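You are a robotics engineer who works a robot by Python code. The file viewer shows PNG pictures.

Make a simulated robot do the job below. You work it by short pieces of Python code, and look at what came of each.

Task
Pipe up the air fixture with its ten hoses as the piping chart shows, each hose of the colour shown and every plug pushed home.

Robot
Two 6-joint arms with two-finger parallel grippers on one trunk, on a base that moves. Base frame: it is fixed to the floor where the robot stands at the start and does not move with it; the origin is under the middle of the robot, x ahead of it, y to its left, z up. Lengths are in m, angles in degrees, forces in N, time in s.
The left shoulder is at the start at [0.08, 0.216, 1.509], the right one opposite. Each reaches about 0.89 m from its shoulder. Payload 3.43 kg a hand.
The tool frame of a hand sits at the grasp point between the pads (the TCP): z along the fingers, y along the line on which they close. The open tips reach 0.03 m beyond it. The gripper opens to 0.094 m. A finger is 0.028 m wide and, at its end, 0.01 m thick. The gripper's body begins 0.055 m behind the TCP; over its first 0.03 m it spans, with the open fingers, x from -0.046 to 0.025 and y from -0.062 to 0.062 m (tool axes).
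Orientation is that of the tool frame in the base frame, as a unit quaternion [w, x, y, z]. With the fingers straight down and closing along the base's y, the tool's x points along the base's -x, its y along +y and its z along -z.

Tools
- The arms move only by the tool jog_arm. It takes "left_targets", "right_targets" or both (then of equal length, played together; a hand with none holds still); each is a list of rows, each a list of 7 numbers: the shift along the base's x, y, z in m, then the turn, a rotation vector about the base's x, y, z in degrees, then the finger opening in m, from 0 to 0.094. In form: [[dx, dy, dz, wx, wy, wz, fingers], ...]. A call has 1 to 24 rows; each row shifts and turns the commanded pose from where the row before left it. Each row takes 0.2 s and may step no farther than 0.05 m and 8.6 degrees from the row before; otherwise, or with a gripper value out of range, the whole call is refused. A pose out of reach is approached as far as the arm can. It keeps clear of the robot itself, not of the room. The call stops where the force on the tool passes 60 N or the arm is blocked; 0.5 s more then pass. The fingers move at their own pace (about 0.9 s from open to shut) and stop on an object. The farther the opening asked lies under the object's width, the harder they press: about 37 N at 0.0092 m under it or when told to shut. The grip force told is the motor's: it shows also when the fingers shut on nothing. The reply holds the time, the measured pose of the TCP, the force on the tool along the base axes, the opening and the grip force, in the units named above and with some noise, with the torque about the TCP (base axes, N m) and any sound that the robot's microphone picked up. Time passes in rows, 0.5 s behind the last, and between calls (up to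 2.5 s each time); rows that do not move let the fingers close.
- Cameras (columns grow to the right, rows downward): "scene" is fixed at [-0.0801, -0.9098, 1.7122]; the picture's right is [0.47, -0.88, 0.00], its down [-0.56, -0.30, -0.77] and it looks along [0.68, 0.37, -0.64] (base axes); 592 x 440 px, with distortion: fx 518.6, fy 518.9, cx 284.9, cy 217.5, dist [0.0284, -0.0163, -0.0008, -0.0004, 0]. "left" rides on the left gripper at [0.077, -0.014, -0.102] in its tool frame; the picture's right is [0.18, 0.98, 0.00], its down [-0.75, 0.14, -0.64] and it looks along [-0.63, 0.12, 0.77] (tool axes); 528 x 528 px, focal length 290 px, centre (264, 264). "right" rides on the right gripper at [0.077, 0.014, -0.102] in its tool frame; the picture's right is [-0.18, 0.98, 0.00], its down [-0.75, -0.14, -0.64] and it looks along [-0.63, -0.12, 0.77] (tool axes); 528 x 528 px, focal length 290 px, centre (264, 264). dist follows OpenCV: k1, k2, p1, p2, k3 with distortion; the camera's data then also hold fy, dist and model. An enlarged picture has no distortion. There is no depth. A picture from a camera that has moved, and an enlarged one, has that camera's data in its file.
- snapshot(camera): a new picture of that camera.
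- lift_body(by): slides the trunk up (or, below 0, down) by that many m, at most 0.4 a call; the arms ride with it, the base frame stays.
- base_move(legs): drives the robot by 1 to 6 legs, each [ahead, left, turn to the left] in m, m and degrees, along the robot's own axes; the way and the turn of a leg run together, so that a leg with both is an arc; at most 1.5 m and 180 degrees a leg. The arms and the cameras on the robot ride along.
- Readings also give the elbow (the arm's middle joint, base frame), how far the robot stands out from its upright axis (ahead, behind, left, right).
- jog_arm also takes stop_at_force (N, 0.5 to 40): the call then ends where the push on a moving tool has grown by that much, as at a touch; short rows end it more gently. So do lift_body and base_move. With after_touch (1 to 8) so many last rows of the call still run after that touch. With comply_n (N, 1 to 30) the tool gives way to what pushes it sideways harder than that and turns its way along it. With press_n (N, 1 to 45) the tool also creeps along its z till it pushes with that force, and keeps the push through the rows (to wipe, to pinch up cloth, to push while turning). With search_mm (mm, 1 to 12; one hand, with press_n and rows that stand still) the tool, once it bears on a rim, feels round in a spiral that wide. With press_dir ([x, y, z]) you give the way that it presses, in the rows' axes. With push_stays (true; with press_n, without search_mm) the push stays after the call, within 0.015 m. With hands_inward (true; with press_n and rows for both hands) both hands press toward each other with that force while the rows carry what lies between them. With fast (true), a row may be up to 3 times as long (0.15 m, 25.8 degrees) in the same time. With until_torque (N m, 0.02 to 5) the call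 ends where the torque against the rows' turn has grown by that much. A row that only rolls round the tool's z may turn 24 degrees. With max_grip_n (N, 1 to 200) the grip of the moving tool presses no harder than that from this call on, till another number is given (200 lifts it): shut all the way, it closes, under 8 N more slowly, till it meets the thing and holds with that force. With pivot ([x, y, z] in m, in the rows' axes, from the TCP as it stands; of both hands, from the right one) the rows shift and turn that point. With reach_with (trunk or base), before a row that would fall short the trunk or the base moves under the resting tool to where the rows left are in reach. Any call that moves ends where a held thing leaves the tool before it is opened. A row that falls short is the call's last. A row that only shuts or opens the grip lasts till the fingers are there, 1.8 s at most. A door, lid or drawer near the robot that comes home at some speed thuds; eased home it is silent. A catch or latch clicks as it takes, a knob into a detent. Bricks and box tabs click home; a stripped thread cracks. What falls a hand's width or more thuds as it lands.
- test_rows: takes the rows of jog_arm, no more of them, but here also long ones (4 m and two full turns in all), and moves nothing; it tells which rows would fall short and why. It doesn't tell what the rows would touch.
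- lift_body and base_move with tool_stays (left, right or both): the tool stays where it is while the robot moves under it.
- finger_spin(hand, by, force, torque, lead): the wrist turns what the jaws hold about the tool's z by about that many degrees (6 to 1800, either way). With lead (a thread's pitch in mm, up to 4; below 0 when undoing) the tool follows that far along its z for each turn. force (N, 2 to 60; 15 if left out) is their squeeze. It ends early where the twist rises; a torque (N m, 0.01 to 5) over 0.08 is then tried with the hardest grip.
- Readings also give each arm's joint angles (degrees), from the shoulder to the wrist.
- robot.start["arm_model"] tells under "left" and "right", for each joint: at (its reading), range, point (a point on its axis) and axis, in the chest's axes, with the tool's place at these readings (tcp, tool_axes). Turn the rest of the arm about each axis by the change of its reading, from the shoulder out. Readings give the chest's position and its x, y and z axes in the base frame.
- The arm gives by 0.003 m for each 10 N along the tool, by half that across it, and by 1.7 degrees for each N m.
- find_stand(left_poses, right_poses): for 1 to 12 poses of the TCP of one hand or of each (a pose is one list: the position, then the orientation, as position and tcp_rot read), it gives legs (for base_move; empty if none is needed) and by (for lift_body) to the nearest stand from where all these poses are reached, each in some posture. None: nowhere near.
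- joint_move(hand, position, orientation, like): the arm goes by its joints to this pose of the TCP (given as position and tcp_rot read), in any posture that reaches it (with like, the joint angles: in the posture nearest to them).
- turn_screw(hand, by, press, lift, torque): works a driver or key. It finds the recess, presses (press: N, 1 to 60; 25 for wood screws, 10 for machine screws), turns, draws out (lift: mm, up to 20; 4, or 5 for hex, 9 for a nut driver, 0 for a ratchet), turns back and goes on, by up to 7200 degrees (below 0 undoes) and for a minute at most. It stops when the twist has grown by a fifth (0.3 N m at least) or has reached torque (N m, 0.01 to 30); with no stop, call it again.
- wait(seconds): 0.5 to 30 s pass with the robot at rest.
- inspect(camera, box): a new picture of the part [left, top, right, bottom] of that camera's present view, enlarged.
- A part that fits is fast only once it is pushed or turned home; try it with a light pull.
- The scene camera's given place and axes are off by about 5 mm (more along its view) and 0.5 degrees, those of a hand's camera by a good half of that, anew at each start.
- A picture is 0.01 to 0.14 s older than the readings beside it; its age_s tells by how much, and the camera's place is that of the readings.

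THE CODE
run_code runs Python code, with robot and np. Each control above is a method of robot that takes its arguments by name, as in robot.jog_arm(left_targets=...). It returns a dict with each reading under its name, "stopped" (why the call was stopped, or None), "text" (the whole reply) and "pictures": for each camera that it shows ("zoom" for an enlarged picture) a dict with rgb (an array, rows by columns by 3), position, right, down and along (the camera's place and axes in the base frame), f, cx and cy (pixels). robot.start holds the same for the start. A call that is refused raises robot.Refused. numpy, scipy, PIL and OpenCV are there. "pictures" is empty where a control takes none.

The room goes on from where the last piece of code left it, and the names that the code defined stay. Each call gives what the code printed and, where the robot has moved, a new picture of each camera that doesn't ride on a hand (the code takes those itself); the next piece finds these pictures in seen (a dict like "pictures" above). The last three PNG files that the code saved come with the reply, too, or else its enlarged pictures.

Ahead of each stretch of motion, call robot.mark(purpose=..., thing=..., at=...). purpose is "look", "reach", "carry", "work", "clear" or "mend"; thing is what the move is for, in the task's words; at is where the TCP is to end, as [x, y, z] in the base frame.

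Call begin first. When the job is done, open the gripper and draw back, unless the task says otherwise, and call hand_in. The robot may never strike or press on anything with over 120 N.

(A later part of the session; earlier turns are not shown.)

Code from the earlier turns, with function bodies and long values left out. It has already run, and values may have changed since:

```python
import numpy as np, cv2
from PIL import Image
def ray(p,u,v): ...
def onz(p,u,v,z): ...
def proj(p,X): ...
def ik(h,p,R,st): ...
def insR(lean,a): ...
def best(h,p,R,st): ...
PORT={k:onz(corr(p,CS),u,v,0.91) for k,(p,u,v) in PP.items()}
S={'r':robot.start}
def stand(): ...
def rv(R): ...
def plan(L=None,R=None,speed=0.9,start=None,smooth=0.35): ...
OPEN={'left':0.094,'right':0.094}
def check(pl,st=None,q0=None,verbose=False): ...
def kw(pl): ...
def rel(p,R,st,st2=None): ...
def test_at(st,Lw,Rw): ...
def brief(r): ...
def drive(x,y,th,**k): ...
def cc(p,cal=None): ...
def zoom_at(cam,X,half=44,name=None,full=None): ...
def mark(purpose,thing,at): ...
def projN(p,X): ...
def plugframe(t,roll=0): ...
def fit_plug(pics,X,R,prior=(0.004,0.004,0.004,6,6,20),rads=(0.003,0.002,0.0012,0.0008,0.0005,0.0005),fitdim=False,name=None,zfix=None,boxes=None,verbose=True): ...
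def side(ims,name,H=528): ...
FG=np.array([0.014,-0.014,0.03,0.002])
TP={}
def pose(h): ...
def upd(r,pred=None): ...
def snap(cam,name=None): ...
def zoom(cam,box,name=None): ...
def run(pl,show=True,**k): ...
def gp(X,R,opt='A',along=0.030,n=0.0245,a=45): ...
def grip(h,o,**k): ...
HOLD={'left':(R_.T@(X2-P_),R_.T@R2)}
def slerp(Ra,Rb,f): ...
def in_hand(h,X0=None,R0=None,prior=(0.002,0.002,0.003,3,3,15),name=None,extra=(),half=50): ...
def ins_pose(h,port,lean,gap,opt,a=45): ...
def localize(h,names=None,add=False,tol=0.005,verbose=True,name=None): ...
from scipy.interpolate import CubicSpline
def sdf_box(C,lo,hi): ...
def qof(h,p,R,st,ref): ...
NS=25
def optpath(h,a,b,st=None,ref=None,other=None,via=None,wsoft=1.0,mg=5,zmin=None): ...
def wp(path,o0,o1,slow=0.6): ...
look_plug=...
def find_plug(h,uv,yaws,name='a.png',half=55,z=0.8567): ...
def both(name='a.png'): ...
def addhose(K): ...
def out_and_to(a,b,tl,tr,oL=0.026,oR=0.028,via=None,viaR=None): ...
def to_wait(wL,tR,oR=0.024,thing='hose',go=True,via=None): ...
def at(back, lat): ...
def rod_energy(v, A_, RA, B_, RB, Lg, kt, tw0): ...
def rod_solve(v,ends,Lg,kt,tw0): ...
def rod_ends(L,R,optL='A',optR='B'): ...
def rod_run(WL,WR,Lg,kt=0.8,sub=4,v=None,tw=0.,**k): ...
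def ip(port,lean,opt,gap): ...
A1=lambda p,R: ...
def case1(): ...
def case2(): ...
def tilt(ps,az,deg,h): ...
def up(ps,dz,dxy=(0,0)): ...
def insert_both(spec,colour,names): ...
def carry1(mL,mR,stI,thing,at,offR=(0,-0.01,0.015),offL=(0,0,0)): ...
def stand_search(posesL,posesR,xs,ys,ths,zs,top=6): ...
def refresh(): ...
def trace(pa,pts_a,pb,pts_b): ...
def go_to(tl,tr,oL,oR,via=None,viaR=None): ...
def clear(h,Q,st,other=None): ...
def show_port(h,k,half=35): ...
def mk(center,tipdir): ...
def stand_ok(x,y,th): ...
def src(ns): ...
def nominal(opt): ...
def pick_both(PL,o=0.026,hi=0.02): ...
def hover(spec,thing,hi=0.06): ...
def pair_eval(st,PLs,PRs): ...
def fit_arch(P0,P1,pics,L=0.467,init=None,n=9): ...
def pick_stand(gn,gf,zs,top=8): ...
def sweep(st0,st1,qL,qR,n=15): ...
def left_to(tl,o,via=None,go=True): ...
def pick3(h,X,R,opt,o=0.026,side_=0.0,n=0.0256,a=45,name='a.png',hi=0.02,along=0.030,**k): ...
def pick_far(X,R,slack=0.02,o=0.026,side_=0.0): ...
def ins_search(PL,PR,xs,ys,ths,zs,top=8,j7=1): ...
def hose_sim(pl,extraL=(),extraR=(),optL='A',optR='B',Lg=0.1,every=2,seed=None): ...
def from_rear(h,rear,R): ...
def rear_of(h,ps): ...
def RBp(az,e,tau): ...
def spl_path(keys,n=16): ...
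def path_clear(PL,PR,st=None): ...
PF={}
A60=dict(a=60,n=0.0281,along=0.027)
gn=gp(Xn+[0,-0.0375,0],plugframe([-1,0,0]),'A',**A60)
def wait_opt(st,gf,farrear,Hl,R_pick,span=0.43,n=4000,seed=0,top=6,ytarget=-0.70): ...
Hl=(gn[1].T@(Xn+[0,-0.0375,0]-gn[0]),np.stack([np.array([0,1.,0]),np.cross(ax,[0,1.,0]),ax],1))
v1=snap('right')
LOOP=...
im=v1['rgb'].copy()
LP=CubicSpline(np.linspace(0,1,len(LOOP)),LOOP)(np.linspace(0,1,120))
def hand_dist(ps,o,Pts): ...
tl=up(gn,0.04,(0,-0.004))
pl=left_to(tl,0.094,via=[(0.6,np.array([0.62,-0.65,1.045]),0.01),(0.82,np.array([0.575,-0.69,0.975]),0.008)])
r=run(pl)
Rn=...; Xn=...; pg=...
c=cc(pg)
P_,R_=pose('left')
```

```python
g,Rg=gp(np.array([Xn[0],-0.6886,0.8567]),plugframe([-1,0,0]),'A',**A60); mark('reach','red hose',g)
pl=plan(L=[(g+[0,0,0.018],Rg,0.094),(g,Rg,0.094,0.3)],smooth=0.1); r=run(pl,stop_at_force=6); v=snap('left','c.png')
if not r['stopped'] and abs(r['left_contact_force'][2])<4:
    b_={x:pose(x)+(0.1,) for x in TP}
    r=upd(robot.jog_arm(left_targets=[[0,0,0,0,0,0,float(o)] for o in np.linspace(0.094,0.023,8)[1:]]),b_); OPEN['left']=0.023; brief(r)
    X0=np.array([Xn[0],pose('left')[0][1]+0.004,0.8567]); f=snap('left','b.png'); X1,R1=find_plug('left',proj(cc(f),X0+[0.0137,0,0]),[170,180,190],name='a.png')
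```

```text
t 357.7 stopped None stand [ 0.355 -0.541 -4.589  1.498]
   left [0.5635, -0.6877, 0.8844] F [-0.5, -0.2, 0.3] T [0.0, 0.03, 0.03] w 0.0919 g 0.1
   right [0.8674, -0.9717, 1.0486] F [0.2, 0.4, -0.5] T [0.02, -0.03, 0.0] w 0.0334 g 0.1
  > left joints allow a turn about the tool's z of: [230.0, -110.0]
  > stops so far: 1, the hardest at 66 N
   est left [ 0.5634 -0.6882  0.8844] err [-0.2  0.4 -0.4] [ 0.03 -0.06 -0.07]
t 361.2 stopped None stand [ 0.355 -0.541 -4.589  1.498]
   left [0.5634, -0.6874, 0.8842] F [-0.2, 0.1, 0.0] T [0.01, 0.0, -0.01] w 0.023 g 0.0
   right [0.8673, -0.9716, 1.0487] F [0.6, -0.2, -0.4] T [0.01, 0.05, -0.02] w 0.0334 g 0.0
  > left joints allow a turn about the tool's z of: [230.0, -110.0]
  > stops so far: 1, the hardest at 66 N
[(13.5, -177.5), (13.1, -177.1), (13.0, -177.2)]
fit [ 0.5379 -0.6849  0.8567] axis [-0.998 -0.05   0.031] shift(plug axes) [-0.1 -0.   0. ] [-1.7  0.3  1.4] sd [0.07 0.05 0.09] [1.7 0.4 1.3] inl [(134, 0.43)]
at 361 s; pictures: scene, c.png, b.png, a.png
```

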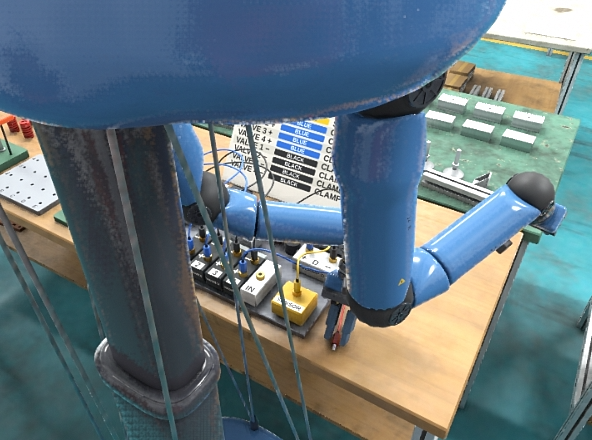

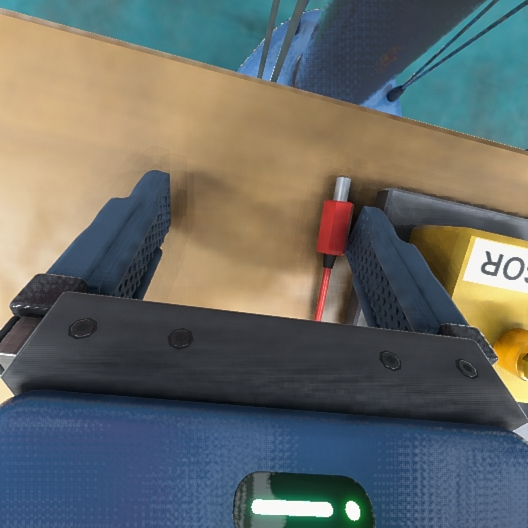

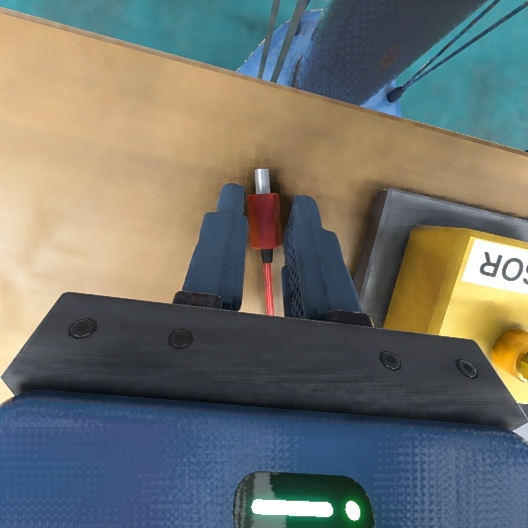

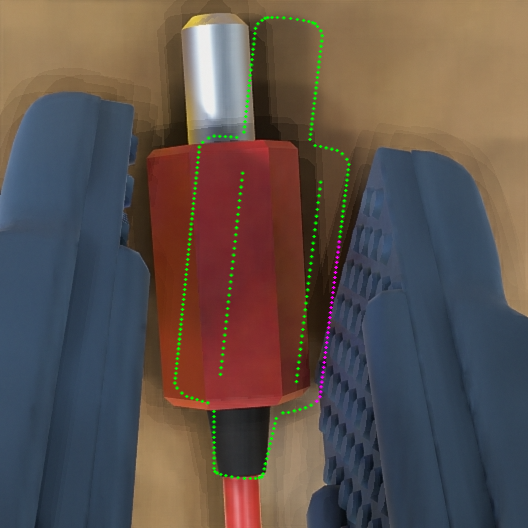

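```python
X1,R1=find_plug('left',(263,221),[186,192,198],name='a.png'); P_,R_=pose('left'); print((R_.T@(X1-P_)).round(4),np.degrees(np.arctan2(R1[1,2],R1[0,2])))
g2=gp(X1,R1,'A',**A60); print(g2[0]-P_,best('left',*g2,stand()),ik('left',*g2,stand())[0][0].round(),hand_dist(g2,0.023,LP))
```

```text
[(37.3, -167.3), (37.3, -167.3), (37.3, -167.3)]
fit [ 0.5387 -0.6905  0.8567] axis [-0.974 -0.223  0.048] shift(plug axes) [-0.   0.  -0.1] [-2.2  0.2 -0.1] sd [0.03 0.05 0.06] [0.8 0.1 0.5] inl [(283, 0.92)] 
[ 0.0076 -0.0026  0.0361] -167.08558561689924
[0.00173416 0.00347587 0.0006117 ] 22.32125903575779 [-53.   7.   0.  75.  28. -93.  69.] [-0.0043  0.0438  0.1009  0.0636]
at 361 s; pictures: a.png
```

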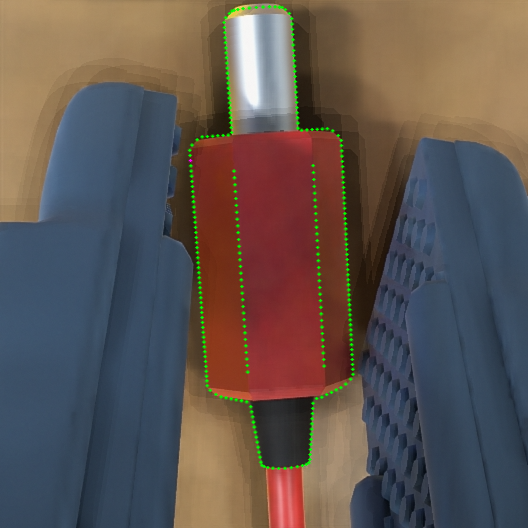

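```python
t_=np.array([np.cos(np.radians(191.5)),np.sin(np.radians(191.5)),0]); ctr=X1-0.02*R1[:,2]*[1,1,0]; Xg=ctr+0.02*t_
g2=gp(Xg,plugframe(t_),'A',**A60); g2=(np.r_[g2[0][:2],pose('left')[0][2]],g2[1]); mark('reach','red hose',g2[0])
r=run(plan(L=[g2+(0.023,0.7)],smooth=0))
p=zoom_at('left',X1-0.012*R1[:,2],half=55); X2,R2=fit_plug([p],X1,R1,prior=(0.003,0.001,0.002,1,5,5),name='b.png'); P_,R_=pose('left'); ax=R_.T@R2[:,2]; print((R_.T@(X2-P_)).round(4),ax.round(3))
if abs(ax[1])<0.09:
    grip('left',0.0); P_,R_=pose('left'); x=R_.T@(X2-P_); HOLD['left']=(np.array([x[0],0,x[2]]),Hl[1]); in_hand('left',prior=(0.002,0.0006,0.002,2,3,15),name='a.png')
```

```text
t 362.0 stopped None stand [ 0.355 -0.54  -4.589  1.497]
   left [0.5645, -0.684, 0.8854] F [0.4, 0.8, 0.4] T [-0.02, -0.02, -0.01] w 0.023 g 0.1
   right [0.8673, -0.9704, 1.0503] F [-0.2, -0.2, 0.0] T [-0.02, -0.01, 0.0] w 0.0334 g 0.1
  > left joints allow a turn about the tool's z of: [240.0, -100.0]
  > stops so far: 1, the hardest at 66 N
   est left [ 0.5649 -0.6846  0.8844] err [-0.1  0.1  0.2] [ 0.02 -0.02  0.01]
fit [ 0.5388 -0.6909  0.8562] axis [-0.973 -0.225  0.05 ] shift(plug axes) [ 0.4 -0.5 -0.1] [-0.1  0.1 -0.2] sd [0.04 0.37 0.06] [0.7 0.1 0.5] inl [(263, 0.92)] 
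[ 0.0091 -0.001   0.0378] [ 0.89  -0.027  0.455]
t 362.8 stopped None stand [ 0.355 -0.541 -4.589  1.498]
   left [0.5648, -0.6845, 0.885] F [0.1, 1.1, 0.7] T [0.01, -0.01, -0.04] w 0.0142 g 36.9
   right [0.8665, -0.9714, 1.0494] F [-0.4, -0.3, 0.5] T [0.01, 0.04, 0.02] w 0.0334 g 0.2
  > left joints allow a turn about the tool's z of: [240.0, -100.0]
  > stops so far: 1, the hardest at 66 N
fit [ 0.5385 -0.6903  0.8563] axis [-0.976 -0.215  0.028] shift(plug axes) [-0.3 -0.1  0.2] [ 1.7 -0.9 -0.1] sd [0.06 0.42 0.08] [1.1 0.3 0.9] inl [(135, 0.88)] 
in tool left [ 0.0094 -0.0003  0.0378] axis [ 0.88  -0.017  0.474] u [0.02 1.   0.01]
at 363 s; pictures: scene, b.png, a.png
```

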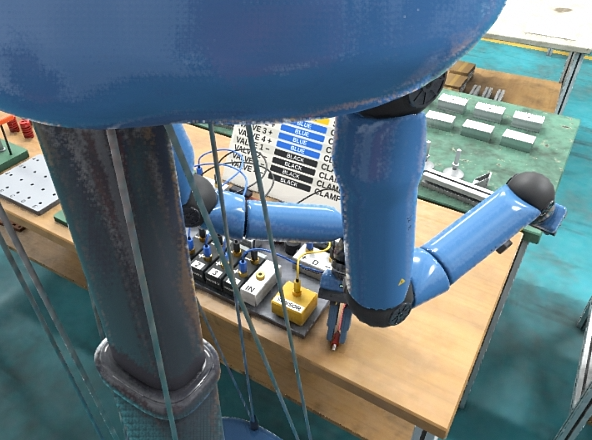

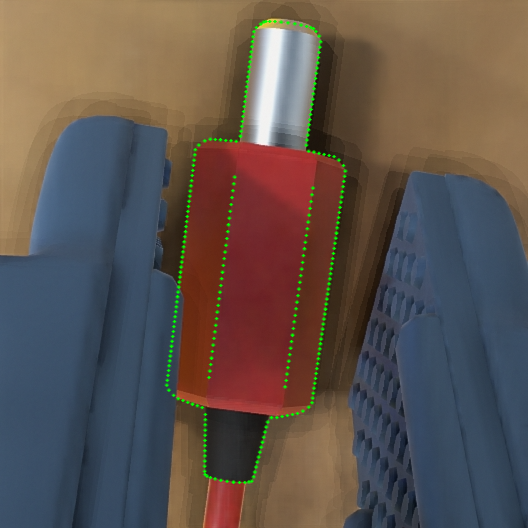

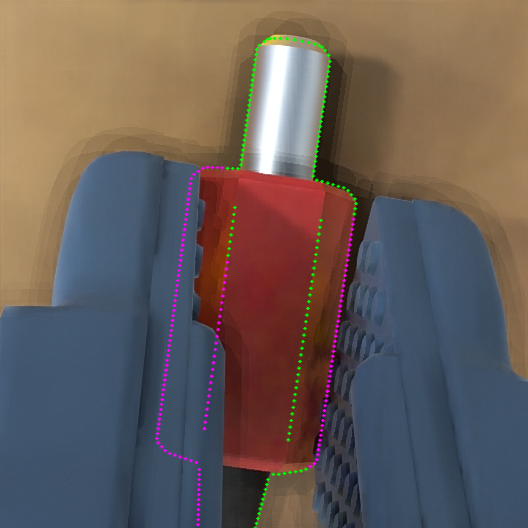

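```python
pL,RL=pose('left'); Xf,Rf=PF['redf']; farrear=Xf-0.0355*Rf[:,2]
Rw=slerp(gn[1],insR(89,60),0.68); wL=from_rear('left',(0.615,-0.705,0.98),Rw); print(wL[0],np.linalg.norm(rear_of('left',wL)-farrear))
PL=spl_path([(0,(pL,RL)),(0.22,(pL+[0.0,-0.024,0.012],slerp(RL,Rw,0.10))),(0.55,(np.array([0.582,-0.71,0.945]),slerp(RL,Rw,0.42))),(1,wL)])
tR=up(gp(Xf+[-0.01,-0.028,0],plugframe([1,0.12,0]),'B',n=0.0256),0.07)
Q=[];q=np.array(S['r']['left_joint angles'])
for p in spl_path([(0,(pL,RL)),(0.22,(pL+[0.0,-0.024,0.012],slerp(RL,Rw,0.10))),(0.55,(np.array([0.582,-0.71,0.945]),slerp(RL,Rw,0.42))),(1,wL)],n=NS-1): q=qof('left',*p,stand(),q); Q.append(q)
Q=np.array(Q); print(Q[::3].round()); spl=clear('left',Q,stand())[-1]
PL=[(p,R) for p,R in zip(*clear('left',Q,stand())[:2])]; PL[0]=(pL,RL); PL[-1]=wL
PR,spr,_=optpath('right',pose('right'),tR,other=spl); path_clear(PL,PR)
pl=plan(L=wp(PL,0,0),R=wp(PR,OPEN['right'],0.046)); check(pl); print(robot.test_rows(**kw(pl))['text'])
print([round(float(np.linalg.norm(rear_of('left',p[:2])-farrear)),3) for p in pl['left'][1]]); print([float(hand_dist(p[:2],0.016,LP).min()) for p in pl['left'][1]]); print(np.round([np.r_[a[0],b[0]] for a,b in zip(pl['left'][1],pl['right'][1])],3))
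```

```text
[ 0.60312215 -0.67765156  0.98531349] 0.4429982931206869
[[-53.   8.   0.  74.  28. -93.  68.]
 [-55.   8.   0.  75.  26. -92.  66.]
 [-56.   8.   0.  78.  25. -91.  63.]
 [-57.   7.   0.  84.  22. -91.  58.]
 [-58.   3.   0.  92.  18. -91.  49.]
 [-58.  -0.   0.  99.  16. -88.  39.]
 [-57.  -5.   0. 106.  15. -82.  26.]
 [-55. -10.   0. 110.  16. -75.  12.]
 [-52. -14.   0. 113.  20. -67.  -5.]]
right clear: hard 0.059 soft 0.072 trunk 0.090 other 0.045 mid [[0.9, -0.93, 1.03], [0.93, -0.89, 1.02], [0.96, -0.85, 1.0], [0.98, -0.79, 0.98], [1.01, -0.73, 0.97]]
hard L 0.003 R 0.016 soft L -0.004 R 0.072 trunk 0.007 0.090 other 0.045
left 12 rows; margins [22, 23, 23, 24, 24, 25, 28, 30, 34, 38, 36, 35, 34] max jump 8 end q [-52. -14.   0. 113.  20. -67.  -5.]
right 12 rows; margins [40, 44, 49, 53, 56, 59, 60, 56, 52, 48, 44, 41, 37] max jump 5 end q [-13.  21.   0.  62.  -2. -38.   3.]
arm gap [0.23, 0.19, 0.16, 0.14, 0.14, 0.13, 0.13, 0.13, 0.13, 0.14, 0.14, 0.15, 0.15]
left hand would fall short: row 4, 5, 6, 7, 8, 9 (row 4: the arm would meet the robot's body; short by 0.014 m and 8.0 degrees; another posture of the arm reaches the last pose; with reach_with the robot looks for a place from which the rows are in reach)
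right hand would fall short: row 9 (row 9: the arm would meet the other arm; short by 0.016 m and 1.0 degrees; another posture of the arm reaches the last pose; with reach_with the robot looks for a place from which the rows are in reach)
[0.465, 0.464, 0.462, 0.458, 0.453, 0.45, 0.447, 0.445, 0.443, 0.443, 0.443, 0.443, 0.443]
[-0.0041, 0.0104, 0.0232, 0.0305, 0.0386, 0.0493, 0.0543, 0.0515, 0.0477, 0.0453, 0.0446, 0.0445, 0.0419]
[[ 0.565 -0.685  0.884  0.868 -0.971  1.05 ]
 [ 0.565 -0.7    0.893  0.894 -0.936  1.035]
 [ 0.568 -0.71   0.905  0.917 -0.904  1.021]
 [ 0.572 -0.713  0.919  0.935 -0.877  1.01 ]
 [ 0.577 -0.712  0.933  0.95  -0.853  1.001]
 [ 0.582 -0.709  0.945  0.964 -0.829  0.993]
 [ 0.586 -0.706  0.954  0.976 -0.805  0.986]
 [ 0.59  -0.701  0.962  0.988 -0.78   0.979]
 [ 0.593 -0.696  0.969  0.999 -0.756  0.972]
 [ 0.596 -0.691  0.974  1.009 -0.731  0.966]
 [ 0.599 -0.686  0.979  1.019 -0.708  0.96 ]
 [ 0.601 -0.682  0.982  1.026 -0.69   0.956]
 [ 0.603 -0.678  0.985  1.032 -0.673  0.952]]
at 363 s; pictures: scene
```

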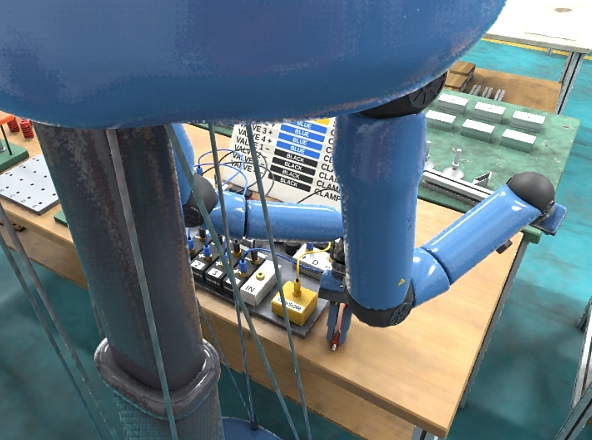

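```python
Rw=slerp(gn[1],insR(87,60),0.70); wL=from_rear('left',(0.62,-0.70,0.985),Rw); print(wL[0],np.linalg.norm(rear_of('left',wL)-farrear))
PL,spl,Q=optpath('left',(pL,RL),wL,via=[(0.2,pL+[0.004,-0.022,0.012],0.003),(0.5,np.array([0.595,-0.705,0.945]),0.006)]); print(Q[::3].round())
PR,spr,_=optpath('right',pose('right'),tR,other=(spl[0],spl[1]+0.012)); path_clear(PL,PR)
pl=plan(L=wp(PL,0,0),R=wp(PR,OPEN['right'],0.046)); check(pl); print(robot.test_rows(**kw(pl))['text'])
print([round(float(np.linalg.norm(rear_of('left',p[:2])-farrear)),3) for p in pl['left'][1]]); print([float(hand_dist(p[:2],0.016,LP).min()) for p in pl['left'][1]]); print(np.round([np.r_[a[0],rear_of('left',a[:2]),b[0]] for a,b in zip(pl['left'][1],pl['right'][1])],3))
g_=gp(Xf+[-0.005,-0.012,0],plugframe([1,0.1,0]),'B',n=0.0256); print(test_at(stand(),[wL,wL],[tR,g_]))
```

```text
[ 0.60940703 -0.67195432  0.98929905] 0.4389908809706532
left clear: hard 0.014 soft -0.004 trunk 0.019 other 1.000 mid [[0.57, -0.71, 0.9], [0.58, -0.72, 0.94], [0.59, -0.71, 0.95], [0.6, -0.69, 0.95], [0.61, -0.68, 0.97]]
[[ -53.    8.    0.   74.   28.  -93.   68.]
 [ -54.   13.    0.   69.   28.  -98.   60.]
 [ -55.   15.    0.   70.   26. -101.   53.]
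 [ -55.   13.    0.   79.   23. -102.   45.]
 [ -54.    7.    0.   88.   20.  -98.   35.]
 [ -53.    1.    0.   96.   19.  -91.   24.]
 [ -52.   -4.    0.  103.   18.  -84.   13.]
 [ -51.  -10.    0.  109.   20.  -76.    1.]
 [ -49.  -15.    0.  113.   23.  -67.  -11.]]
right clear: hard 0.064 soft 0.072 trunk 0.090 other 0.045 mid [[0.89, -0.94, 1.03], [0.91, -0.9, 1.02], [0.94, -0.86, 1.0], [0.97, -0.8, 0.98], [1.0, -0.74, 0.97]]
hard L 0.009 R 0.016 soft L -0.004 R 0.072 trunk 0.019 0.090 other 0.057
left 13 rows; margins [22, 18, 15, 13, 13, 15, 19, 23, 27, 31, 36, 37, 35, 34] max jump 7 end q [-49. -15.   0. 113.  23. -67. -11.]
right 13 rows; margins [40, 42, 45, 47, 50, 52, 55, 59, 60, 56, 51, 46, 41, 37] max jump 5 end q [-13.  21.   0.  62.  -2. -38.   3.]
arm gap [0.23, 0.2, 0.17, 0.15, 0.14, 0.14, 0.14, 0.14, 0.15, 0.15, 0.15, 0.15, 0.15, 0.15]
every row is in reach
[0.465, 0.464, 0.462, 0.456, 0.45, 0.444, 0.438, 0.433, 0.43, 0.43, 0.431, 0.433, 0.436, 0.439]
[-0.0041, 0.0099, 0.0243, 0.0343, 0.0442, 0.0492, 0.0468, 0.0378, 0.0336, 0.0345, 0.0357, 0.0352, 0.036, 0.0376]
[[ 0.565 -0.685  0.884  0.573 -0.683  0.855  0.868 -0.971  1.05 ]
 [ 0.567 -0.698  0.897  0.575 -0.698  0.867  0.881 -0.95   1.04 ]
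 [ 0.572 -0.709  0.912  0.58  -0.71   0.883  0.893 -0.93   1.03 ]
 [ 0.579 -0.714  0.928  0.588 -0.718  0.899  0.904 -0.91   1.021]
 [ 0.586 -0.713  0.939  0.596 -0.721  0.912  0.916 -0.89   1.012]
 [ 0.592 -0.708  0.944  0.604 -0.719  0.918  0.929 -0.869  1.005]
 [ 0.597 -0.702  0.945  0.609 -0.716  0.921  0.942 -0.846  0.997]
 [ 0.6   -0.696  0.946  0.614 -0.713  0.925  0.957 -0.822  0.99 ]
 [ 0.604 -0.69   0.95   0.617 -0.71   0.932  0.973 -0.796  0.983]
 [ 0.606 -0.686  0.958  0.62  -0.708  0.942  0.988 -0.769  0.976]
 [ 0.608 -0.682  0.966  0.621 -0.706  0.954  1.003 -0.741  0.969]
 [ 0.609 -0.678  0.975  0.621 -0.704  0.966  1.015 -0.715  0.962]
 [ 0.609 -0.675  0.982  0.621 -0.702  0.976  1.024 -0.693  0.957]
 [ 0.609 -0.672  0.989  0.62  -0.7    0.985  1.032 -0.673  0.952]]
every row is in reach
at 363 s; pictures: scene
```

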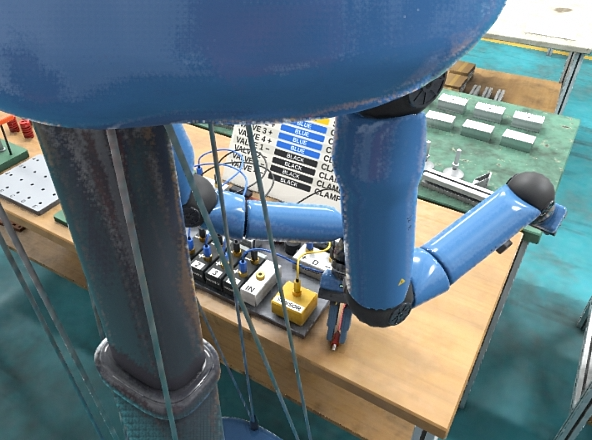

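```python
c_=clear('left',Q,stand()); print(c_[3].min(1).round(3))
if c_[3][4:].min()>0.008:
    mark('reach','red hose',tR[0]-[0,0,0.07]); r=run(pl); both(); zoom('scene',[280,160,480,309],'b.png')
    f=snap('right'); uv=proj(cc(f),Xf-0.0137*Rf[:,2]); print(uv)
    Xf2,Rf2=find_plug('right',uv,[-4,2,8,14],name='c.png')
```

```text
[-0.004  0.     0.005  0.008  0.011  0.013  0.019  0.027  0.035  0.04
  0.042  0.041  0.038  0.035  0.033  0.03   0.026  0.023  0.02   0.021
  0.024  0.028  0.031  0.031  0.03 ]
t 367.1 stopped None stand [ 0.355 -0.541 -4.589  1.498]
   left [0.6089, -0.6727, 0.991] F [-0.4, 1.1, -0.8] T [0.03, 0.02, -0.04] w 0.0142 g 37.6
   right [1.0308, -0.675, 0.9511] F [0.3, -0.4, -0.2] T [-0.03, -0.01, 0.01] w 0.0464 g 0.1
  > left joints allow a turn about the tool's z of: [160.0, -140.0]
  > right joints allow a turn about the tool's z of: [170.0, -170.0]
  > stops so far: 1, the hardest at 66 N
   est left [ 0.6093 -0.6722  0.9895] err [-0.1 -0.3  0.2] [ 0.08  0.19 -0.08]
   est right [ 1.0316 -0.674   0.9515] err [-0.2 -0.9 -0.8] [-0.03  0.16 -0.1 ]
[301.81406119  75.55763971]
[(35.7, 12.6), (13.4, 7.6), (10.2, 14.7), (10.0, 7.1)]
fit [ 1.0658 -0.6367  0.8567] axis [ 0.976  0.219 -0.015] shift(plug axes) [ 0.   0.  -0.1] [0.3 0.  0. ] sd [0.04 0.05 0.16] [0.4 0.1 0.6] inl [(215, 0.92)]
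at 367 s; pictures: scene, a.png, b.png, c.png
```

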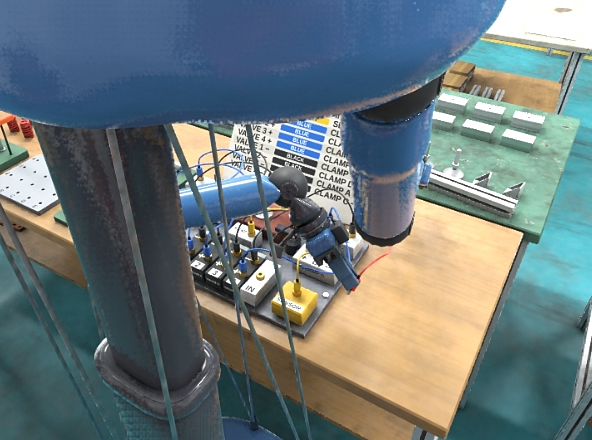

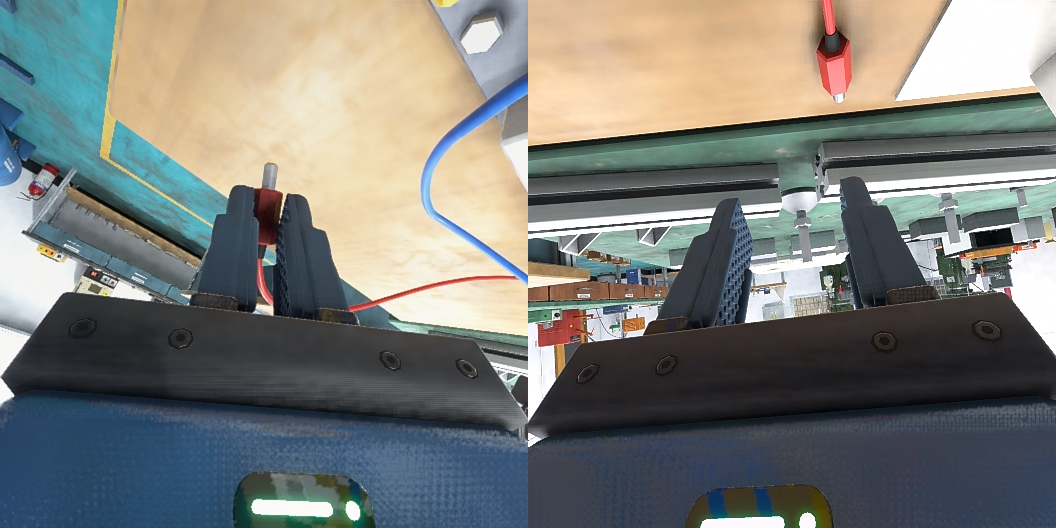

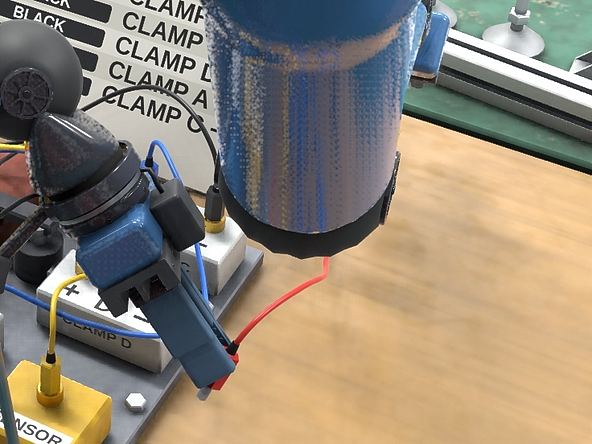

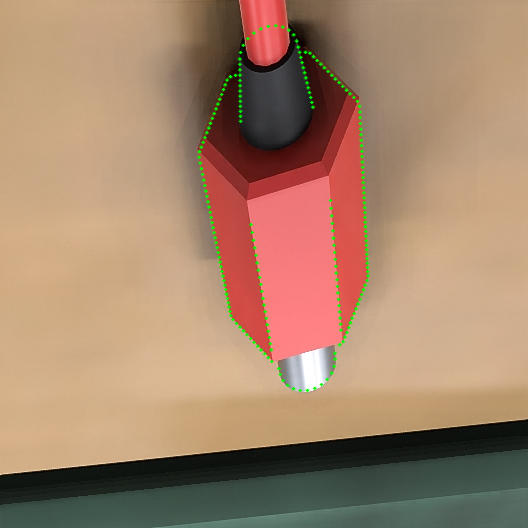

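```python
f=snap('right'); print([onz(cc(f),*uv,0.851).round(3) for uv in((369,100),(418,0))])
Xf,Rf=Xf2,Rf2; g_=gp(Xf+[0,-0.003,0],Rf,'B',n=0.0256)
CH=np.vstack([np.linspace([0.902,-0.589,0.85],[0.997,-0.5915,1.11],60),np.linspace([1.092,-0.594,0.85],[0.997,-0.5915,1.11],60)]); print(hand_dist(g_,0.03,CH),hand_dist(up(g_,0.02),0.04,CH))
c_=clear('right',qof('right',*g_,stand(),np.array(S['r']['right_joint angles']))[None],stand()); print((np.linalg.norm(c_[-1][0][0][:,None]-CH,axis=-1).min(1)-c_[-1][1]).round(3))
def pick_far2(X,R,slack=0.012,o=0.03,side_=-0.003):
    h='right'; g,Rg=gp(X,R,'B',n=0.0256); g=g+side_*Rg[:,1]*np.sign(Rg[1,1]); pL,RL=pose('left'); d=X-pL; d/=np.linalg.norm(d)
    pl=plan(R=[(g+[0,0,0.02],Rg,o,0.5),(g,Rg,o,0.22)],L=[(pL+slack*d,RL,0),(pL+slack*d,RL,0)],smooth=0.15); t=robot.test_rows(**kw(pl))['text']
    if 'every row' not in t: print(t); return
    mark('reach','red hose',g); r=run(pl)
    if r['stopped']: return
    p=zoom_at(h,X-0.012*R[:,2],half=55); X2,R2=fit_plug([p],X,R,prior=(0.003,0.001,0.002,1,5,5),name='a.png')
    d=R.T@(X2-X); ang=np.degrees(np.arccos(np.clip(R2[:,2]@R[:,2],-1,1))); S['last']=(X2,R2)
    if abs(d[0])>0.003 or abs(d[2])>0.003 or ang>6 or abs(r[h+'_contact_force'][2])>5: print('MOVED',d,ang); return
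    side(S['vis'],'b.png'); grip(h,0.0); P_,R_=pose(h); x=R_.T@(X2-P_); HOLD[h]=(np.array([x[0],0,x[2]]),nominal('B')[1])
    return in_hand(h,prior=(0.002,0.001,0.001,2,3,15),name='a.png')
if hand_dist(g_,0.03,CH).min()>0.008: ok=pick_far2(Xf,Rf)
```

```text
[array([ 1.097, -0.591,  0.851]), array([ 1.029, -0.593,  0.851])]
[0.0254 0.0391 0.0303 0.0618] [0.0236 0.0317 0.0229 0.0656]
[0.035 0.054 0.048 0.067 0.023 0.068 0.032 0.052 0.067 0.062 0.145 0.247
 0.346 0.448]
t 368.5 stopped None stand [ 0.356 -0.541 -4.589  1.498]
   left [0.6213, -0.6703, 0.987] F [0.5, 0.1, -0.1] T [0.01, 0.04, 0.01] w 0.0142 g 36.9
   right [1.0381, -0.6459, 0.8823] F [0.4, -1.0, -0.1] T [-0.03, -0.03, 0.01] w 0.0306 g 0.0
  > left joints allow a turn about the tool's z of: [150.0, -180.0]
  > right joints allow a turn about the tool's z of: [180.0, -160.0]
  > stops so far: 1, the hardest at 66 N
   est left [ 0.6209 -0.6711  0.9863] err [0.2 0.2 0.2] [ 0.04  0.08 -0.04]
   est right [ 1.0377 -0.646   0.8824] err [0.5 0.2 0.1] [ 0.04 -0.09 -0.02]
fit [ 1.0646 -0.6374  0.8571] axis [ 0.976  0.217 -0.002] shift(plug axes) [-0.5  0.4 -1.4] [-0.7 -0.1 -0. ] sd [0.06 0.13 0.6 ] [0.4 0.2 0.5] inl [(145, 0.94)] 
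t 369.5 stopped None stand [ 0.355 -0.541 -4.589  1.498]
   left [0.6209, -0.6704, 0.9872] F [-0.8, 0.0, -0.5] T [0.03, -0.03, -0.01] w 0.0142 g 37.2
   right [1.0376, -0.6464, 0.8828] F [0.8, 0.4, 0.1] T [0.02, 0.0, -0.02] w 0.0143 g 36.7
  > right joints allow a turn about the tool's z of: [180.0, -160.0]
  > stops so far: 1, the hardest at 66 N
fit [ 1.0654 -0.64    0.8572] axis [ 0.978  0.21  -0.014] shift(plug axes) [-0.1  0.1  0.3] [ 0.9 -0.5 -2.5] sd [0.13 0.21 0.85] [0.5 0.2 0.9] inl [(82, 0.9)] 
in tool right [-0.002  -0.0001  0.0381] axis [-0.695 -0.009  0.718] u [0.03 1.   0.04]
at 369 s; pictures: scene, b.png, a.png
```

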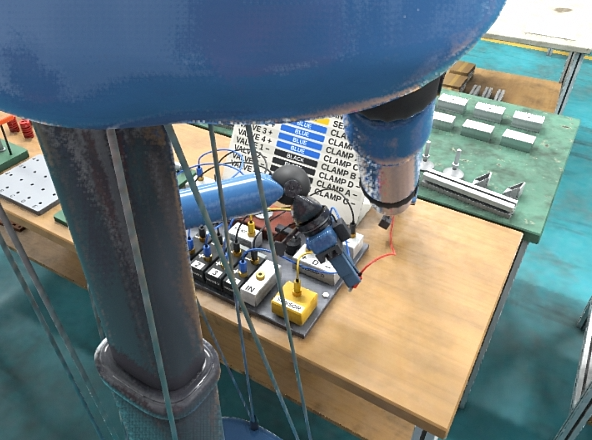

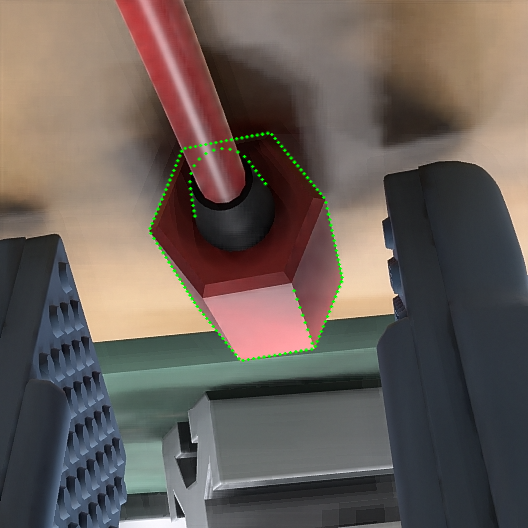

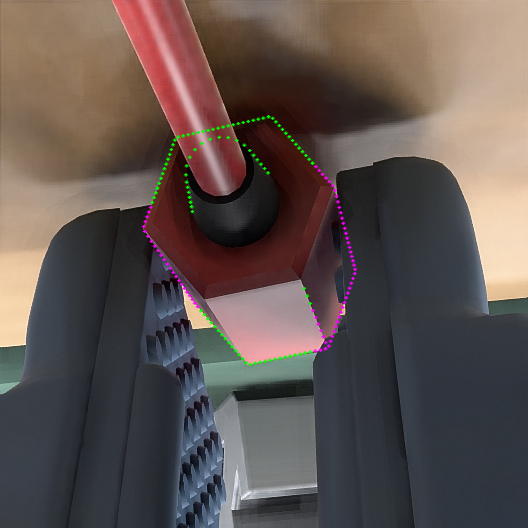

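```python
for ll,lr in((165,-165),(165,-155),(175,-165)):
    iL=ins_pose('left','SUPPLY',ll,0.02,'A',60); iR=ins_pose('right','IN',lr,0.02,'B'); print(ll,lr)
    o=ins_search([up(iL,-0.032),up(iL,0.11,(-0.04,0))],[up(iR,-0.032),up(iR,0.10,(-0.04,0))],[-0.05,0.0,0.04,0.08,0.12,0.16],np.arange(-0.42,-0.04,0.04),[-15,-10,-5,0,5,10],[1.498],top=5)
```

```text
165 -165
20.6 [  0.12   -0.1   -15.      1.498] [56. 28. 52. 31.] [-42. -10.   0.  89. -60. -43.  74.] [ 20.  -0.   0.  88.  37. -62. 120.] 0.069
20.3 [  0.08   -0.14  -15.      1.498] [55. 26. 44. 33.] [-30. -11.   0.  89. -55. -33.  65.] [ 11.   2.   0.  86.  33. -56. 128.] 0.068
19.0 [  0.08   -0.14  -10.      1.498] [58. 29. 46. 30.] [-34.  -8.   0.  87. -54. -33.  63.] [ 18.  -1.   0.  89.  34. -58. 126.] 0.063
18.8 [-0.05  -0.26  10.     1.498] [34. 49. 28. 19.] [-25.  16.   0.  59.  -2. -12.   2.] [ 21.   3.   0.  85.  23. -49. 144.] 0.063
18.8 [  0.08   -0.18  -15.      1.498] [51. 23. 38. 28.] [-24. -15.   0.  93. -50. -28.  58.] [  5.  -0.   0.  89.  29. -54. 134.] 0.063
165 -155
21.2 [  0.12   -0.1   -15.      1.498] [56. 28. 46. 25.] [-42. -10.   0.  89. -60. -43.  74.] [ 22.   4.   0.  84.  41. -69. 109.] 0.071
21.1 [  0.08   -0.18  -15.      1.498] [51. 23. 51. 33.] [-24. -15.   0.  93. -50. -28.  58.] [  9.   3.   0.  85.  37. -61. 121.] 0.07
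20.5 [  0.12   -0.14  -15.      1.498] [51. 24. 49. 27.] [-37. -15.   0.  93. -59. -38.  72.] [ 17.   0.   0.  88.  39. -66. 113.] 0.068
20.3 [-0.05  -0.3   10.     1.498] [36. 47. 37. 26.] [-20.  14.   0.  61.  18. -14. -20.] [ 19.   4.   0.  83.  29. -52. 135.] 0.068
20.3 [  0.08   -0.14  -15.      1.498] [55. 26. 52. 30.] [-30. -11.   0.  89. -55. -33.  65.] [ 14.   6.   0.  82.  39. -63. 115.] 0.068
175 -165
18.8 [  0.08   -0.14  -15.      1.498] [59. 30. 44. 33.] [-36.  -7.   0.  86. -61. -47.  77.] [ 11.   2.   0.  86.  33. -56. 128.] 0.063
18.8 [  0.08   -0.18  -15.      1.498] [54. 26. 38. 28.] [-30. -12.   0.  90. -60. -42.  74.] [  5.  -0.   0.  89.  29. -54. 134.] 0.063
18.4 [  0.04   -0.22  -15.      1.498] [55. 25. 29. 20.] [-18. -11.   0.  90. -54. -32.  63.] [ -3.   4.   0.  84.  24. -49. 143.] 0.061
18.3 [  0.04   -0.22  -10.      1.498] [58. 28. 30. 21.] [-23.  -8.   0.  87. -53. -32.  62.] [  4.   1.   0.  87.  25. -50. 142.] 0.061
18.3 [  0.     -0.22  -10.      1.498] [57. 33. 29. 20.] [-19.  -3.   0.  81. -50. -29.  58.] [  2.   7.   0.  79.  25. -49. 143.] 0.061
at 369 s; pictures: none, as the robot has not moved
```

```python
stI=(0.09,-0.15,-14,1.498); spec={'left':('SUPPLY',165,'A'),'right':('IN',-162,'B')}
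iL=ins_pose('left','SUPPLY',165,0.02,'A',60); iR=ins_pose('right','IN',-162,0.02,'B'); pL,RL=pose('left'); pR,RR=pose('right')
def rod_ends(L,R,optL='A',optR='B'):
    out=[]
    for (p,Rt),h,opt,sg in((L,'left',optL,-1),(R,'right',optR,1)):
        ax=Rt@HOLD[h][1][:,2]; u=Rt[:,2]-(Rt[:,2]@ax)*ax; u=-u/np.linalg.norm(u); z=sg*ax
        out+=[p+Rt@HOLD[h][0]-0.0355*ax,np.stack([u,np.cross(z,u),z],1)]
    return out
mL=tilt(up(iL,0.18,(-0.035,0.0)),0,10,'left'); mR=tilt(up(iR,0.135,(-0.035,0.0)),0,12,'right'); tl=rel(*mL,stI); tr=rel(*mR,stI)
print(rear_of('left',(pL,RL)),rear_of('right',(pR,RR)),rear_of('left',tl),rear_of('right',tr),[(tau,round(np.degrees(np.linalg.norm(rv(RBp(95,90,tau)@tr[1].T))))) for tau in(-80,-70,-60,-50)])
PR=spl_path([(0,(pR,RR)),(0.3,from_rear('right',(1.02,-0.725,0.955),RBp(172,32,-8))),(0.66,from_rear('right',(0.945,-0.83,1.06),RBp(125,68,-38))),(1,tr)])
PL=spl_path([(0,(pL,RL)),(0.3,from_rear('left',(0.645,-0.665,1.05),slerp(RL,tl[1],0.15))),(0.66,from_rear('left',(0.715,-0.585,1.12),slerp(RL,tl[1],0.6))),(1,tl)])
path_clear(PL,PR); pl=plan(L=wp(PL,0,0),R=wp(PR,0,0)); check(pl); t=robot.test_rows(**{k:v[:24] for k,v in kw(pl).items()})['text']; print(t)
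Xs=hose_sim(pl,[rel(*iL,stI)],[rel(*iR,stI)],every=3)
qL=[k for k in ik('left',*mL,stI) if k[0][5]<0][0][0]; qR=[k for k in ik('right',*mR,stI) if k[0][5]<0][0][0]
print(sweep(stand(),stI,qL,qR),test_at(stI,[mL,iL,up(iL,-0.032)],[mR,iR,up(iR,-0.032)]))
```

```text
[ 0.63143016 -0.6991289   0.98200416] [ 1.03069982 -0.64741491  0.85768999] [ 0.84458345 -0.50805009  1.15959704] [ 0.87901587 -0.79696247  1.1143875 ] [(-80, 18), (-70, 13), (-60, 15), (-50, 22)]
hard L 0.080 R 0.020 soft L 0.021 R 0.054 trunk 0.068 0.107 other 0.075
left 25 rows; margins [35, 32, 28, 25, 22, 20, 17, 15, 14, 12, 11, 10, 9, 8, 7, 7, 6, 6, 7, 7, 8, 9, 10, 11, 11, 13] max jump 3 end q [-33. -11.   0. 134. -24. -77.  28.]
right 25 rows; margins [5, 14, 18, 19, 19, 20, 21, 23, 26, 27, 24, 21, 19, 17, 16, 15, 14, 14, 14, 14, 14, 15, 15, 15, 15, 15] max jump 14 end q [  12.    6.    0.  117.   25. -100.  146.]
arm gap [0.17, 0.17, 0.18, 0.19, 0.2, 0.21, 0.22, 0.23, 0.24, 0.24, 0.25, 0.25, 0.26, 0.27, 0.27, 0.28, 0.29, 0.31, 0.32, 0.33, 0.34, 0.33, 0.33, 0.32, 0.31, 0.31]
every row is in reach
1 span 0.417 tw 0.38 hands 0.064 0.051 [[0.72, -0.72, 0.99], [0.81, -0.72, 0.9], [0.93, -0.68, 0.87]]
4 span 0.402 tw 0.12 hands 0.065 0.064 [[0.72, -0.72, 1.03], [0.8, -0.74, 0.94], [0.92, -0.71, 0.93]]
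7 span 0.380 tw -0.14 hands 0.066 0.063 [[0.72, -0.72, 1.07], [0.79, -0.76, 0.97], [0.91, -0.75, 0.97]]
10 span 0.363 tw -0.24 hands 0.065 0.061 [[0.71, -0.71, 1.11], [0.77, -0.77, 1.02], [0.89, -0.78, 1.02]]
13 span 0.351 tw -0.06 hands 0.063 0.054 [[0.71, -0.69, 1.15], [0.75, -0.78, 1.09], [0.87, -0.8, 1.07]]
16 span 0.341 tw 0.17 hands 0.061 0.044 [[0.74, -0.65, 1.19], [0.77, -0.76, 1.17], [0.87, -0.82, 1.13]]
19 span 0.323 tw 0.67 hands 0.065 0.061 [[0.85, -0.56, 1.18], [0.95, -0.63, 1.14], [0.95, -0.76, 1.14]]
22 span 0.305 tw 0.43 hands 0.065 0.061 [[0.89, -0.55, 1.19], [0.97, -0.63, 1.16], [0.95, -0.75, 1.15]]
25 span 0.297 tw 0.20 hands 0.065 0.062 [[0.92, -0.54, 1.21], [0.99, -0.64, 1.17], [0.95, -0.75, 1.16]]
26 span 0.293 tw -0.10 hands 0.064 0.060 [[0.93, -0.53, 1.05], [1.0, -0.64, 1.06], [0.96, -0.75, 1.05]]
[0.126 0.046 0.131 0.072] every row is in reach
at 369 s; pictures: scene
```

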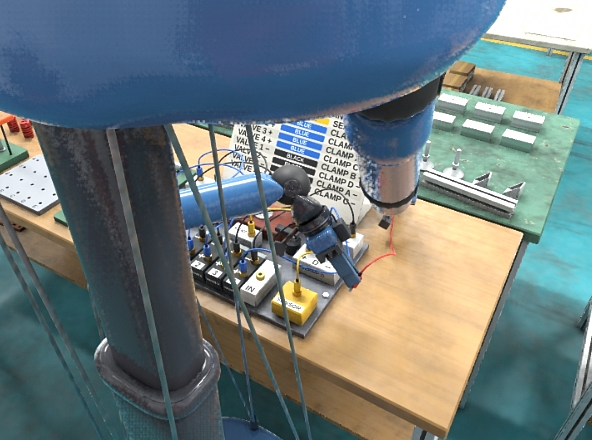

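```python
pl=plan(L=wp(PL,0,0,0.8),R=wp(PR,0,0,0.8)); n=len(pl['left'][0]); t=robot.test_rows(**{k:v[:24] for k,v in kw(pl).items()})['text']; print(n,t)
if 'every row' in t:
    mark('carry','red hose',iL[0]); r=run(pl); both()
    fs=snap('scene'); im=fs['rgb'].copy()
    for u,v in projN(cc(fs),Xs[-2]): cv2.circle(im,(int(u),int(v)),1,(0,255,0),-1)
    Image.fromarray(cv2.resize(im[60:260,300:560],None,fx=3,fy=3,interpolation=cv2.INTER_CUBIC)).save('b.png')
```

```text
24 every row is in reach
t 374.8 stopped None stand [ 0.356 -0.541 -4.589  1.498]
   left [0.8151, -0.505, 1.1548] F [0.6, -0.1, 0.2] T [0.0, 0.03, 0.01] w 0.0142 g 37.0
   right [0.8558, -0.8084, 1.112] F [0.1, -0.3, -0.7] T [-0.01, 0.02, -0.02] w 0.0143 g 37.0
  > left joints allow a turn about the tool's z of: [200.0, -140.0]
  > right joints allow a turn about the tool's z of: [20.0, -310.0]
  > stops so far: 1, the hardest at 66 N
   est left [ 0.8148 -0.5049  1.1544] err [ 0.   0.7 -0.8] [ 0.02 -0.07 -0.13]
   est right [ 0.8562 -0.8083  1.112 ] err [ 0.3  0.2 -0.7] [-0.1  -0.03 -0.03]
at 376 s; pictures: scene, a.png, b.png
```

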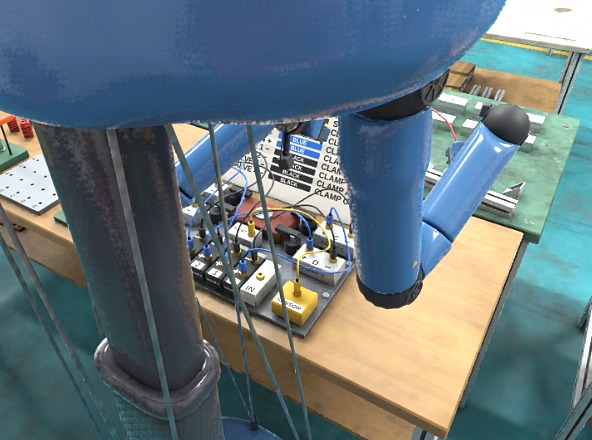

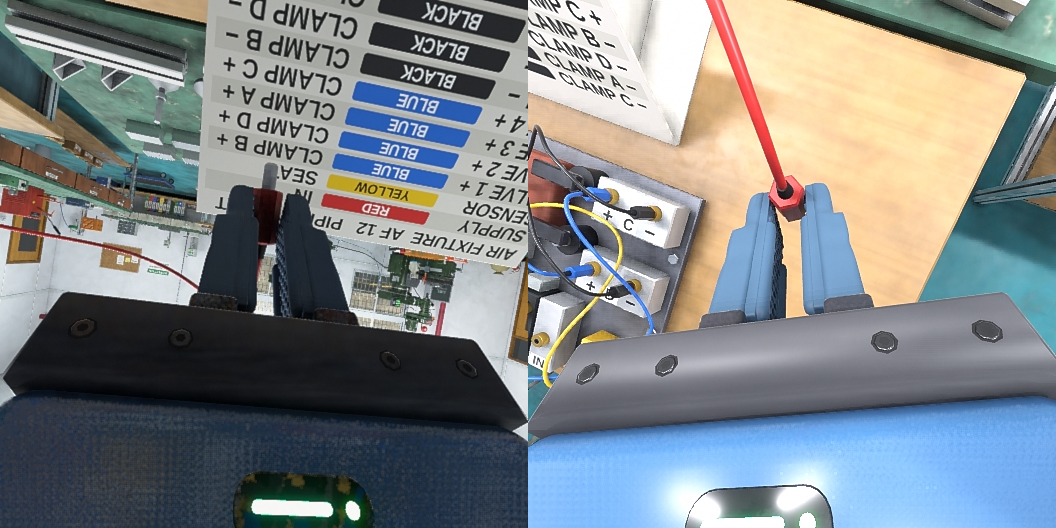

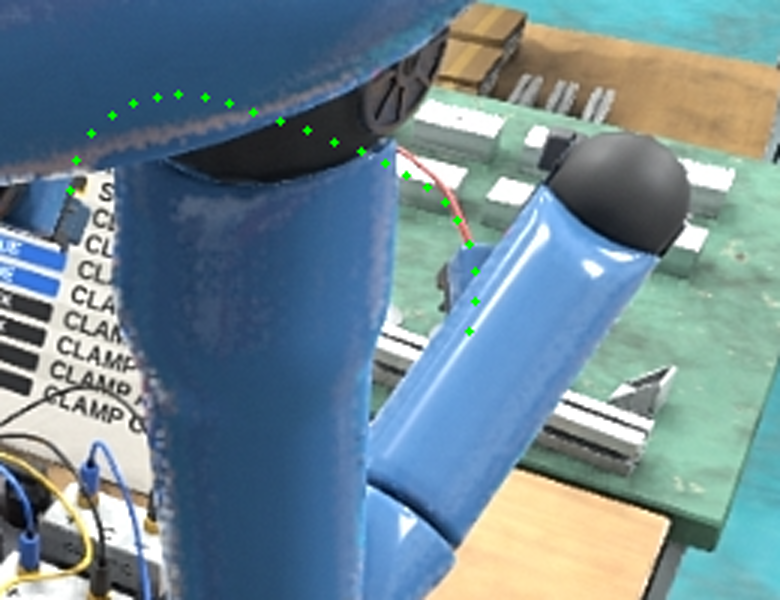

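```python
r=drive(*stI[:3]); both(); pz=zoom('scene',[170,170,350,304],'b.png'); pr_=zoom_at('right',PORT['IN']+[0,0,0.06],half=100,name='c.png')
```

```text
t 379.4 stopped None stand [  0.088  -0.154 -14.217   1.497]
   left [0.5479, -0.1948, 1.1548] F [0.1, -0.6, -0.6] T [-0.01, 0.03, 0.02] w 0.0142 g 36.5
   right [0.5363, -0.501, 1.1118] F [0.2, -0.4, -0.3] T [-0.03, -0.01, 0.03] w 0.0143 g 36.6
  > stops so far: 1, the hardest at 66 N
at 380 s; pictures: scene, a.png, b.png, c.png
```

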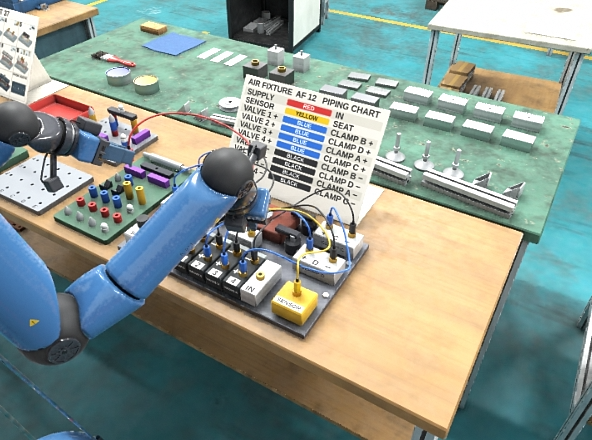

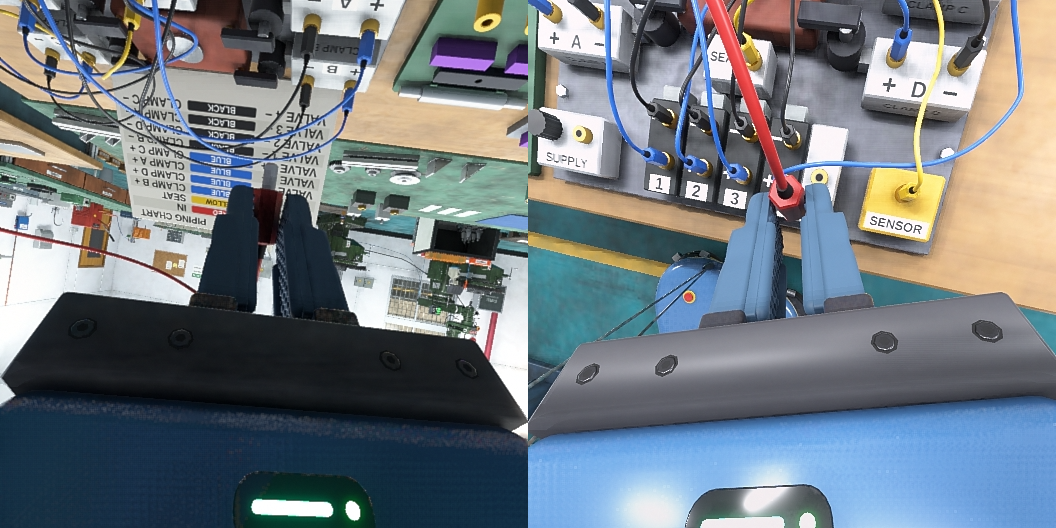

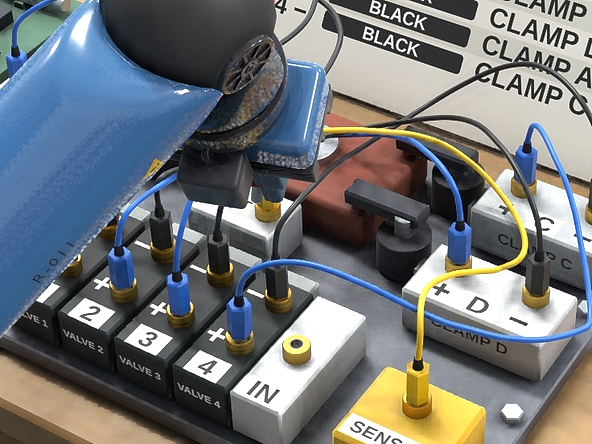

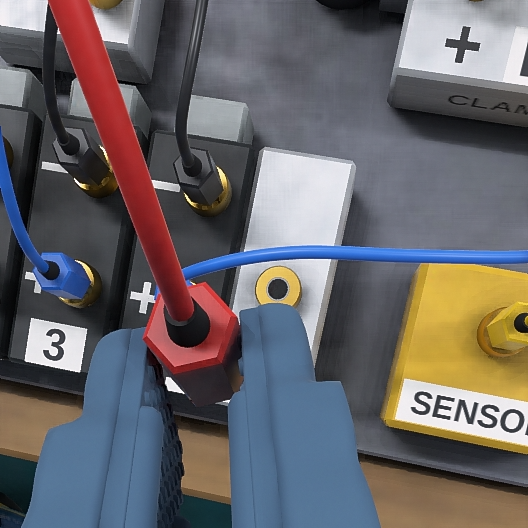

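```python
bl=trace(pr_,[(200,268),(240,259),(280,254),(330,252),(400,255),(480,257)],pz,[(239,295),(243,275),(258,266),(285,263),(320,270),(360,286),(400,303),(450,324),(500,336)])
localize('right',add=False); print(PORT['IN'].round(4))
```

```text
(200, 268) [ 0.5878 -0.4683  0.9769] 0.0
(240, 259) [ 0.5913 -0.4814  0.9817] 0.0001
(280, 254) [ 0.5943 -0.4939  0.9819] 0.0
(330, 252) [ 0.5966 -0.509   0.982 ] 0.0001
(400, 255) [ 0.5988 -0.5303  0.9789] 0.0002
(480, 257) [ 0.6024 -0.5551  0.9732] 0.0001
localize right [-0.3  0.7  0. ] [ 0.03  0.01 -0.02] {'SUPPLY': 0.1, 'IN': 0.2}
[ 0.5925 -0.4882  0.9123]
at 380 s; pictures: 2054_zoom.png, 2055_zoom.png
```

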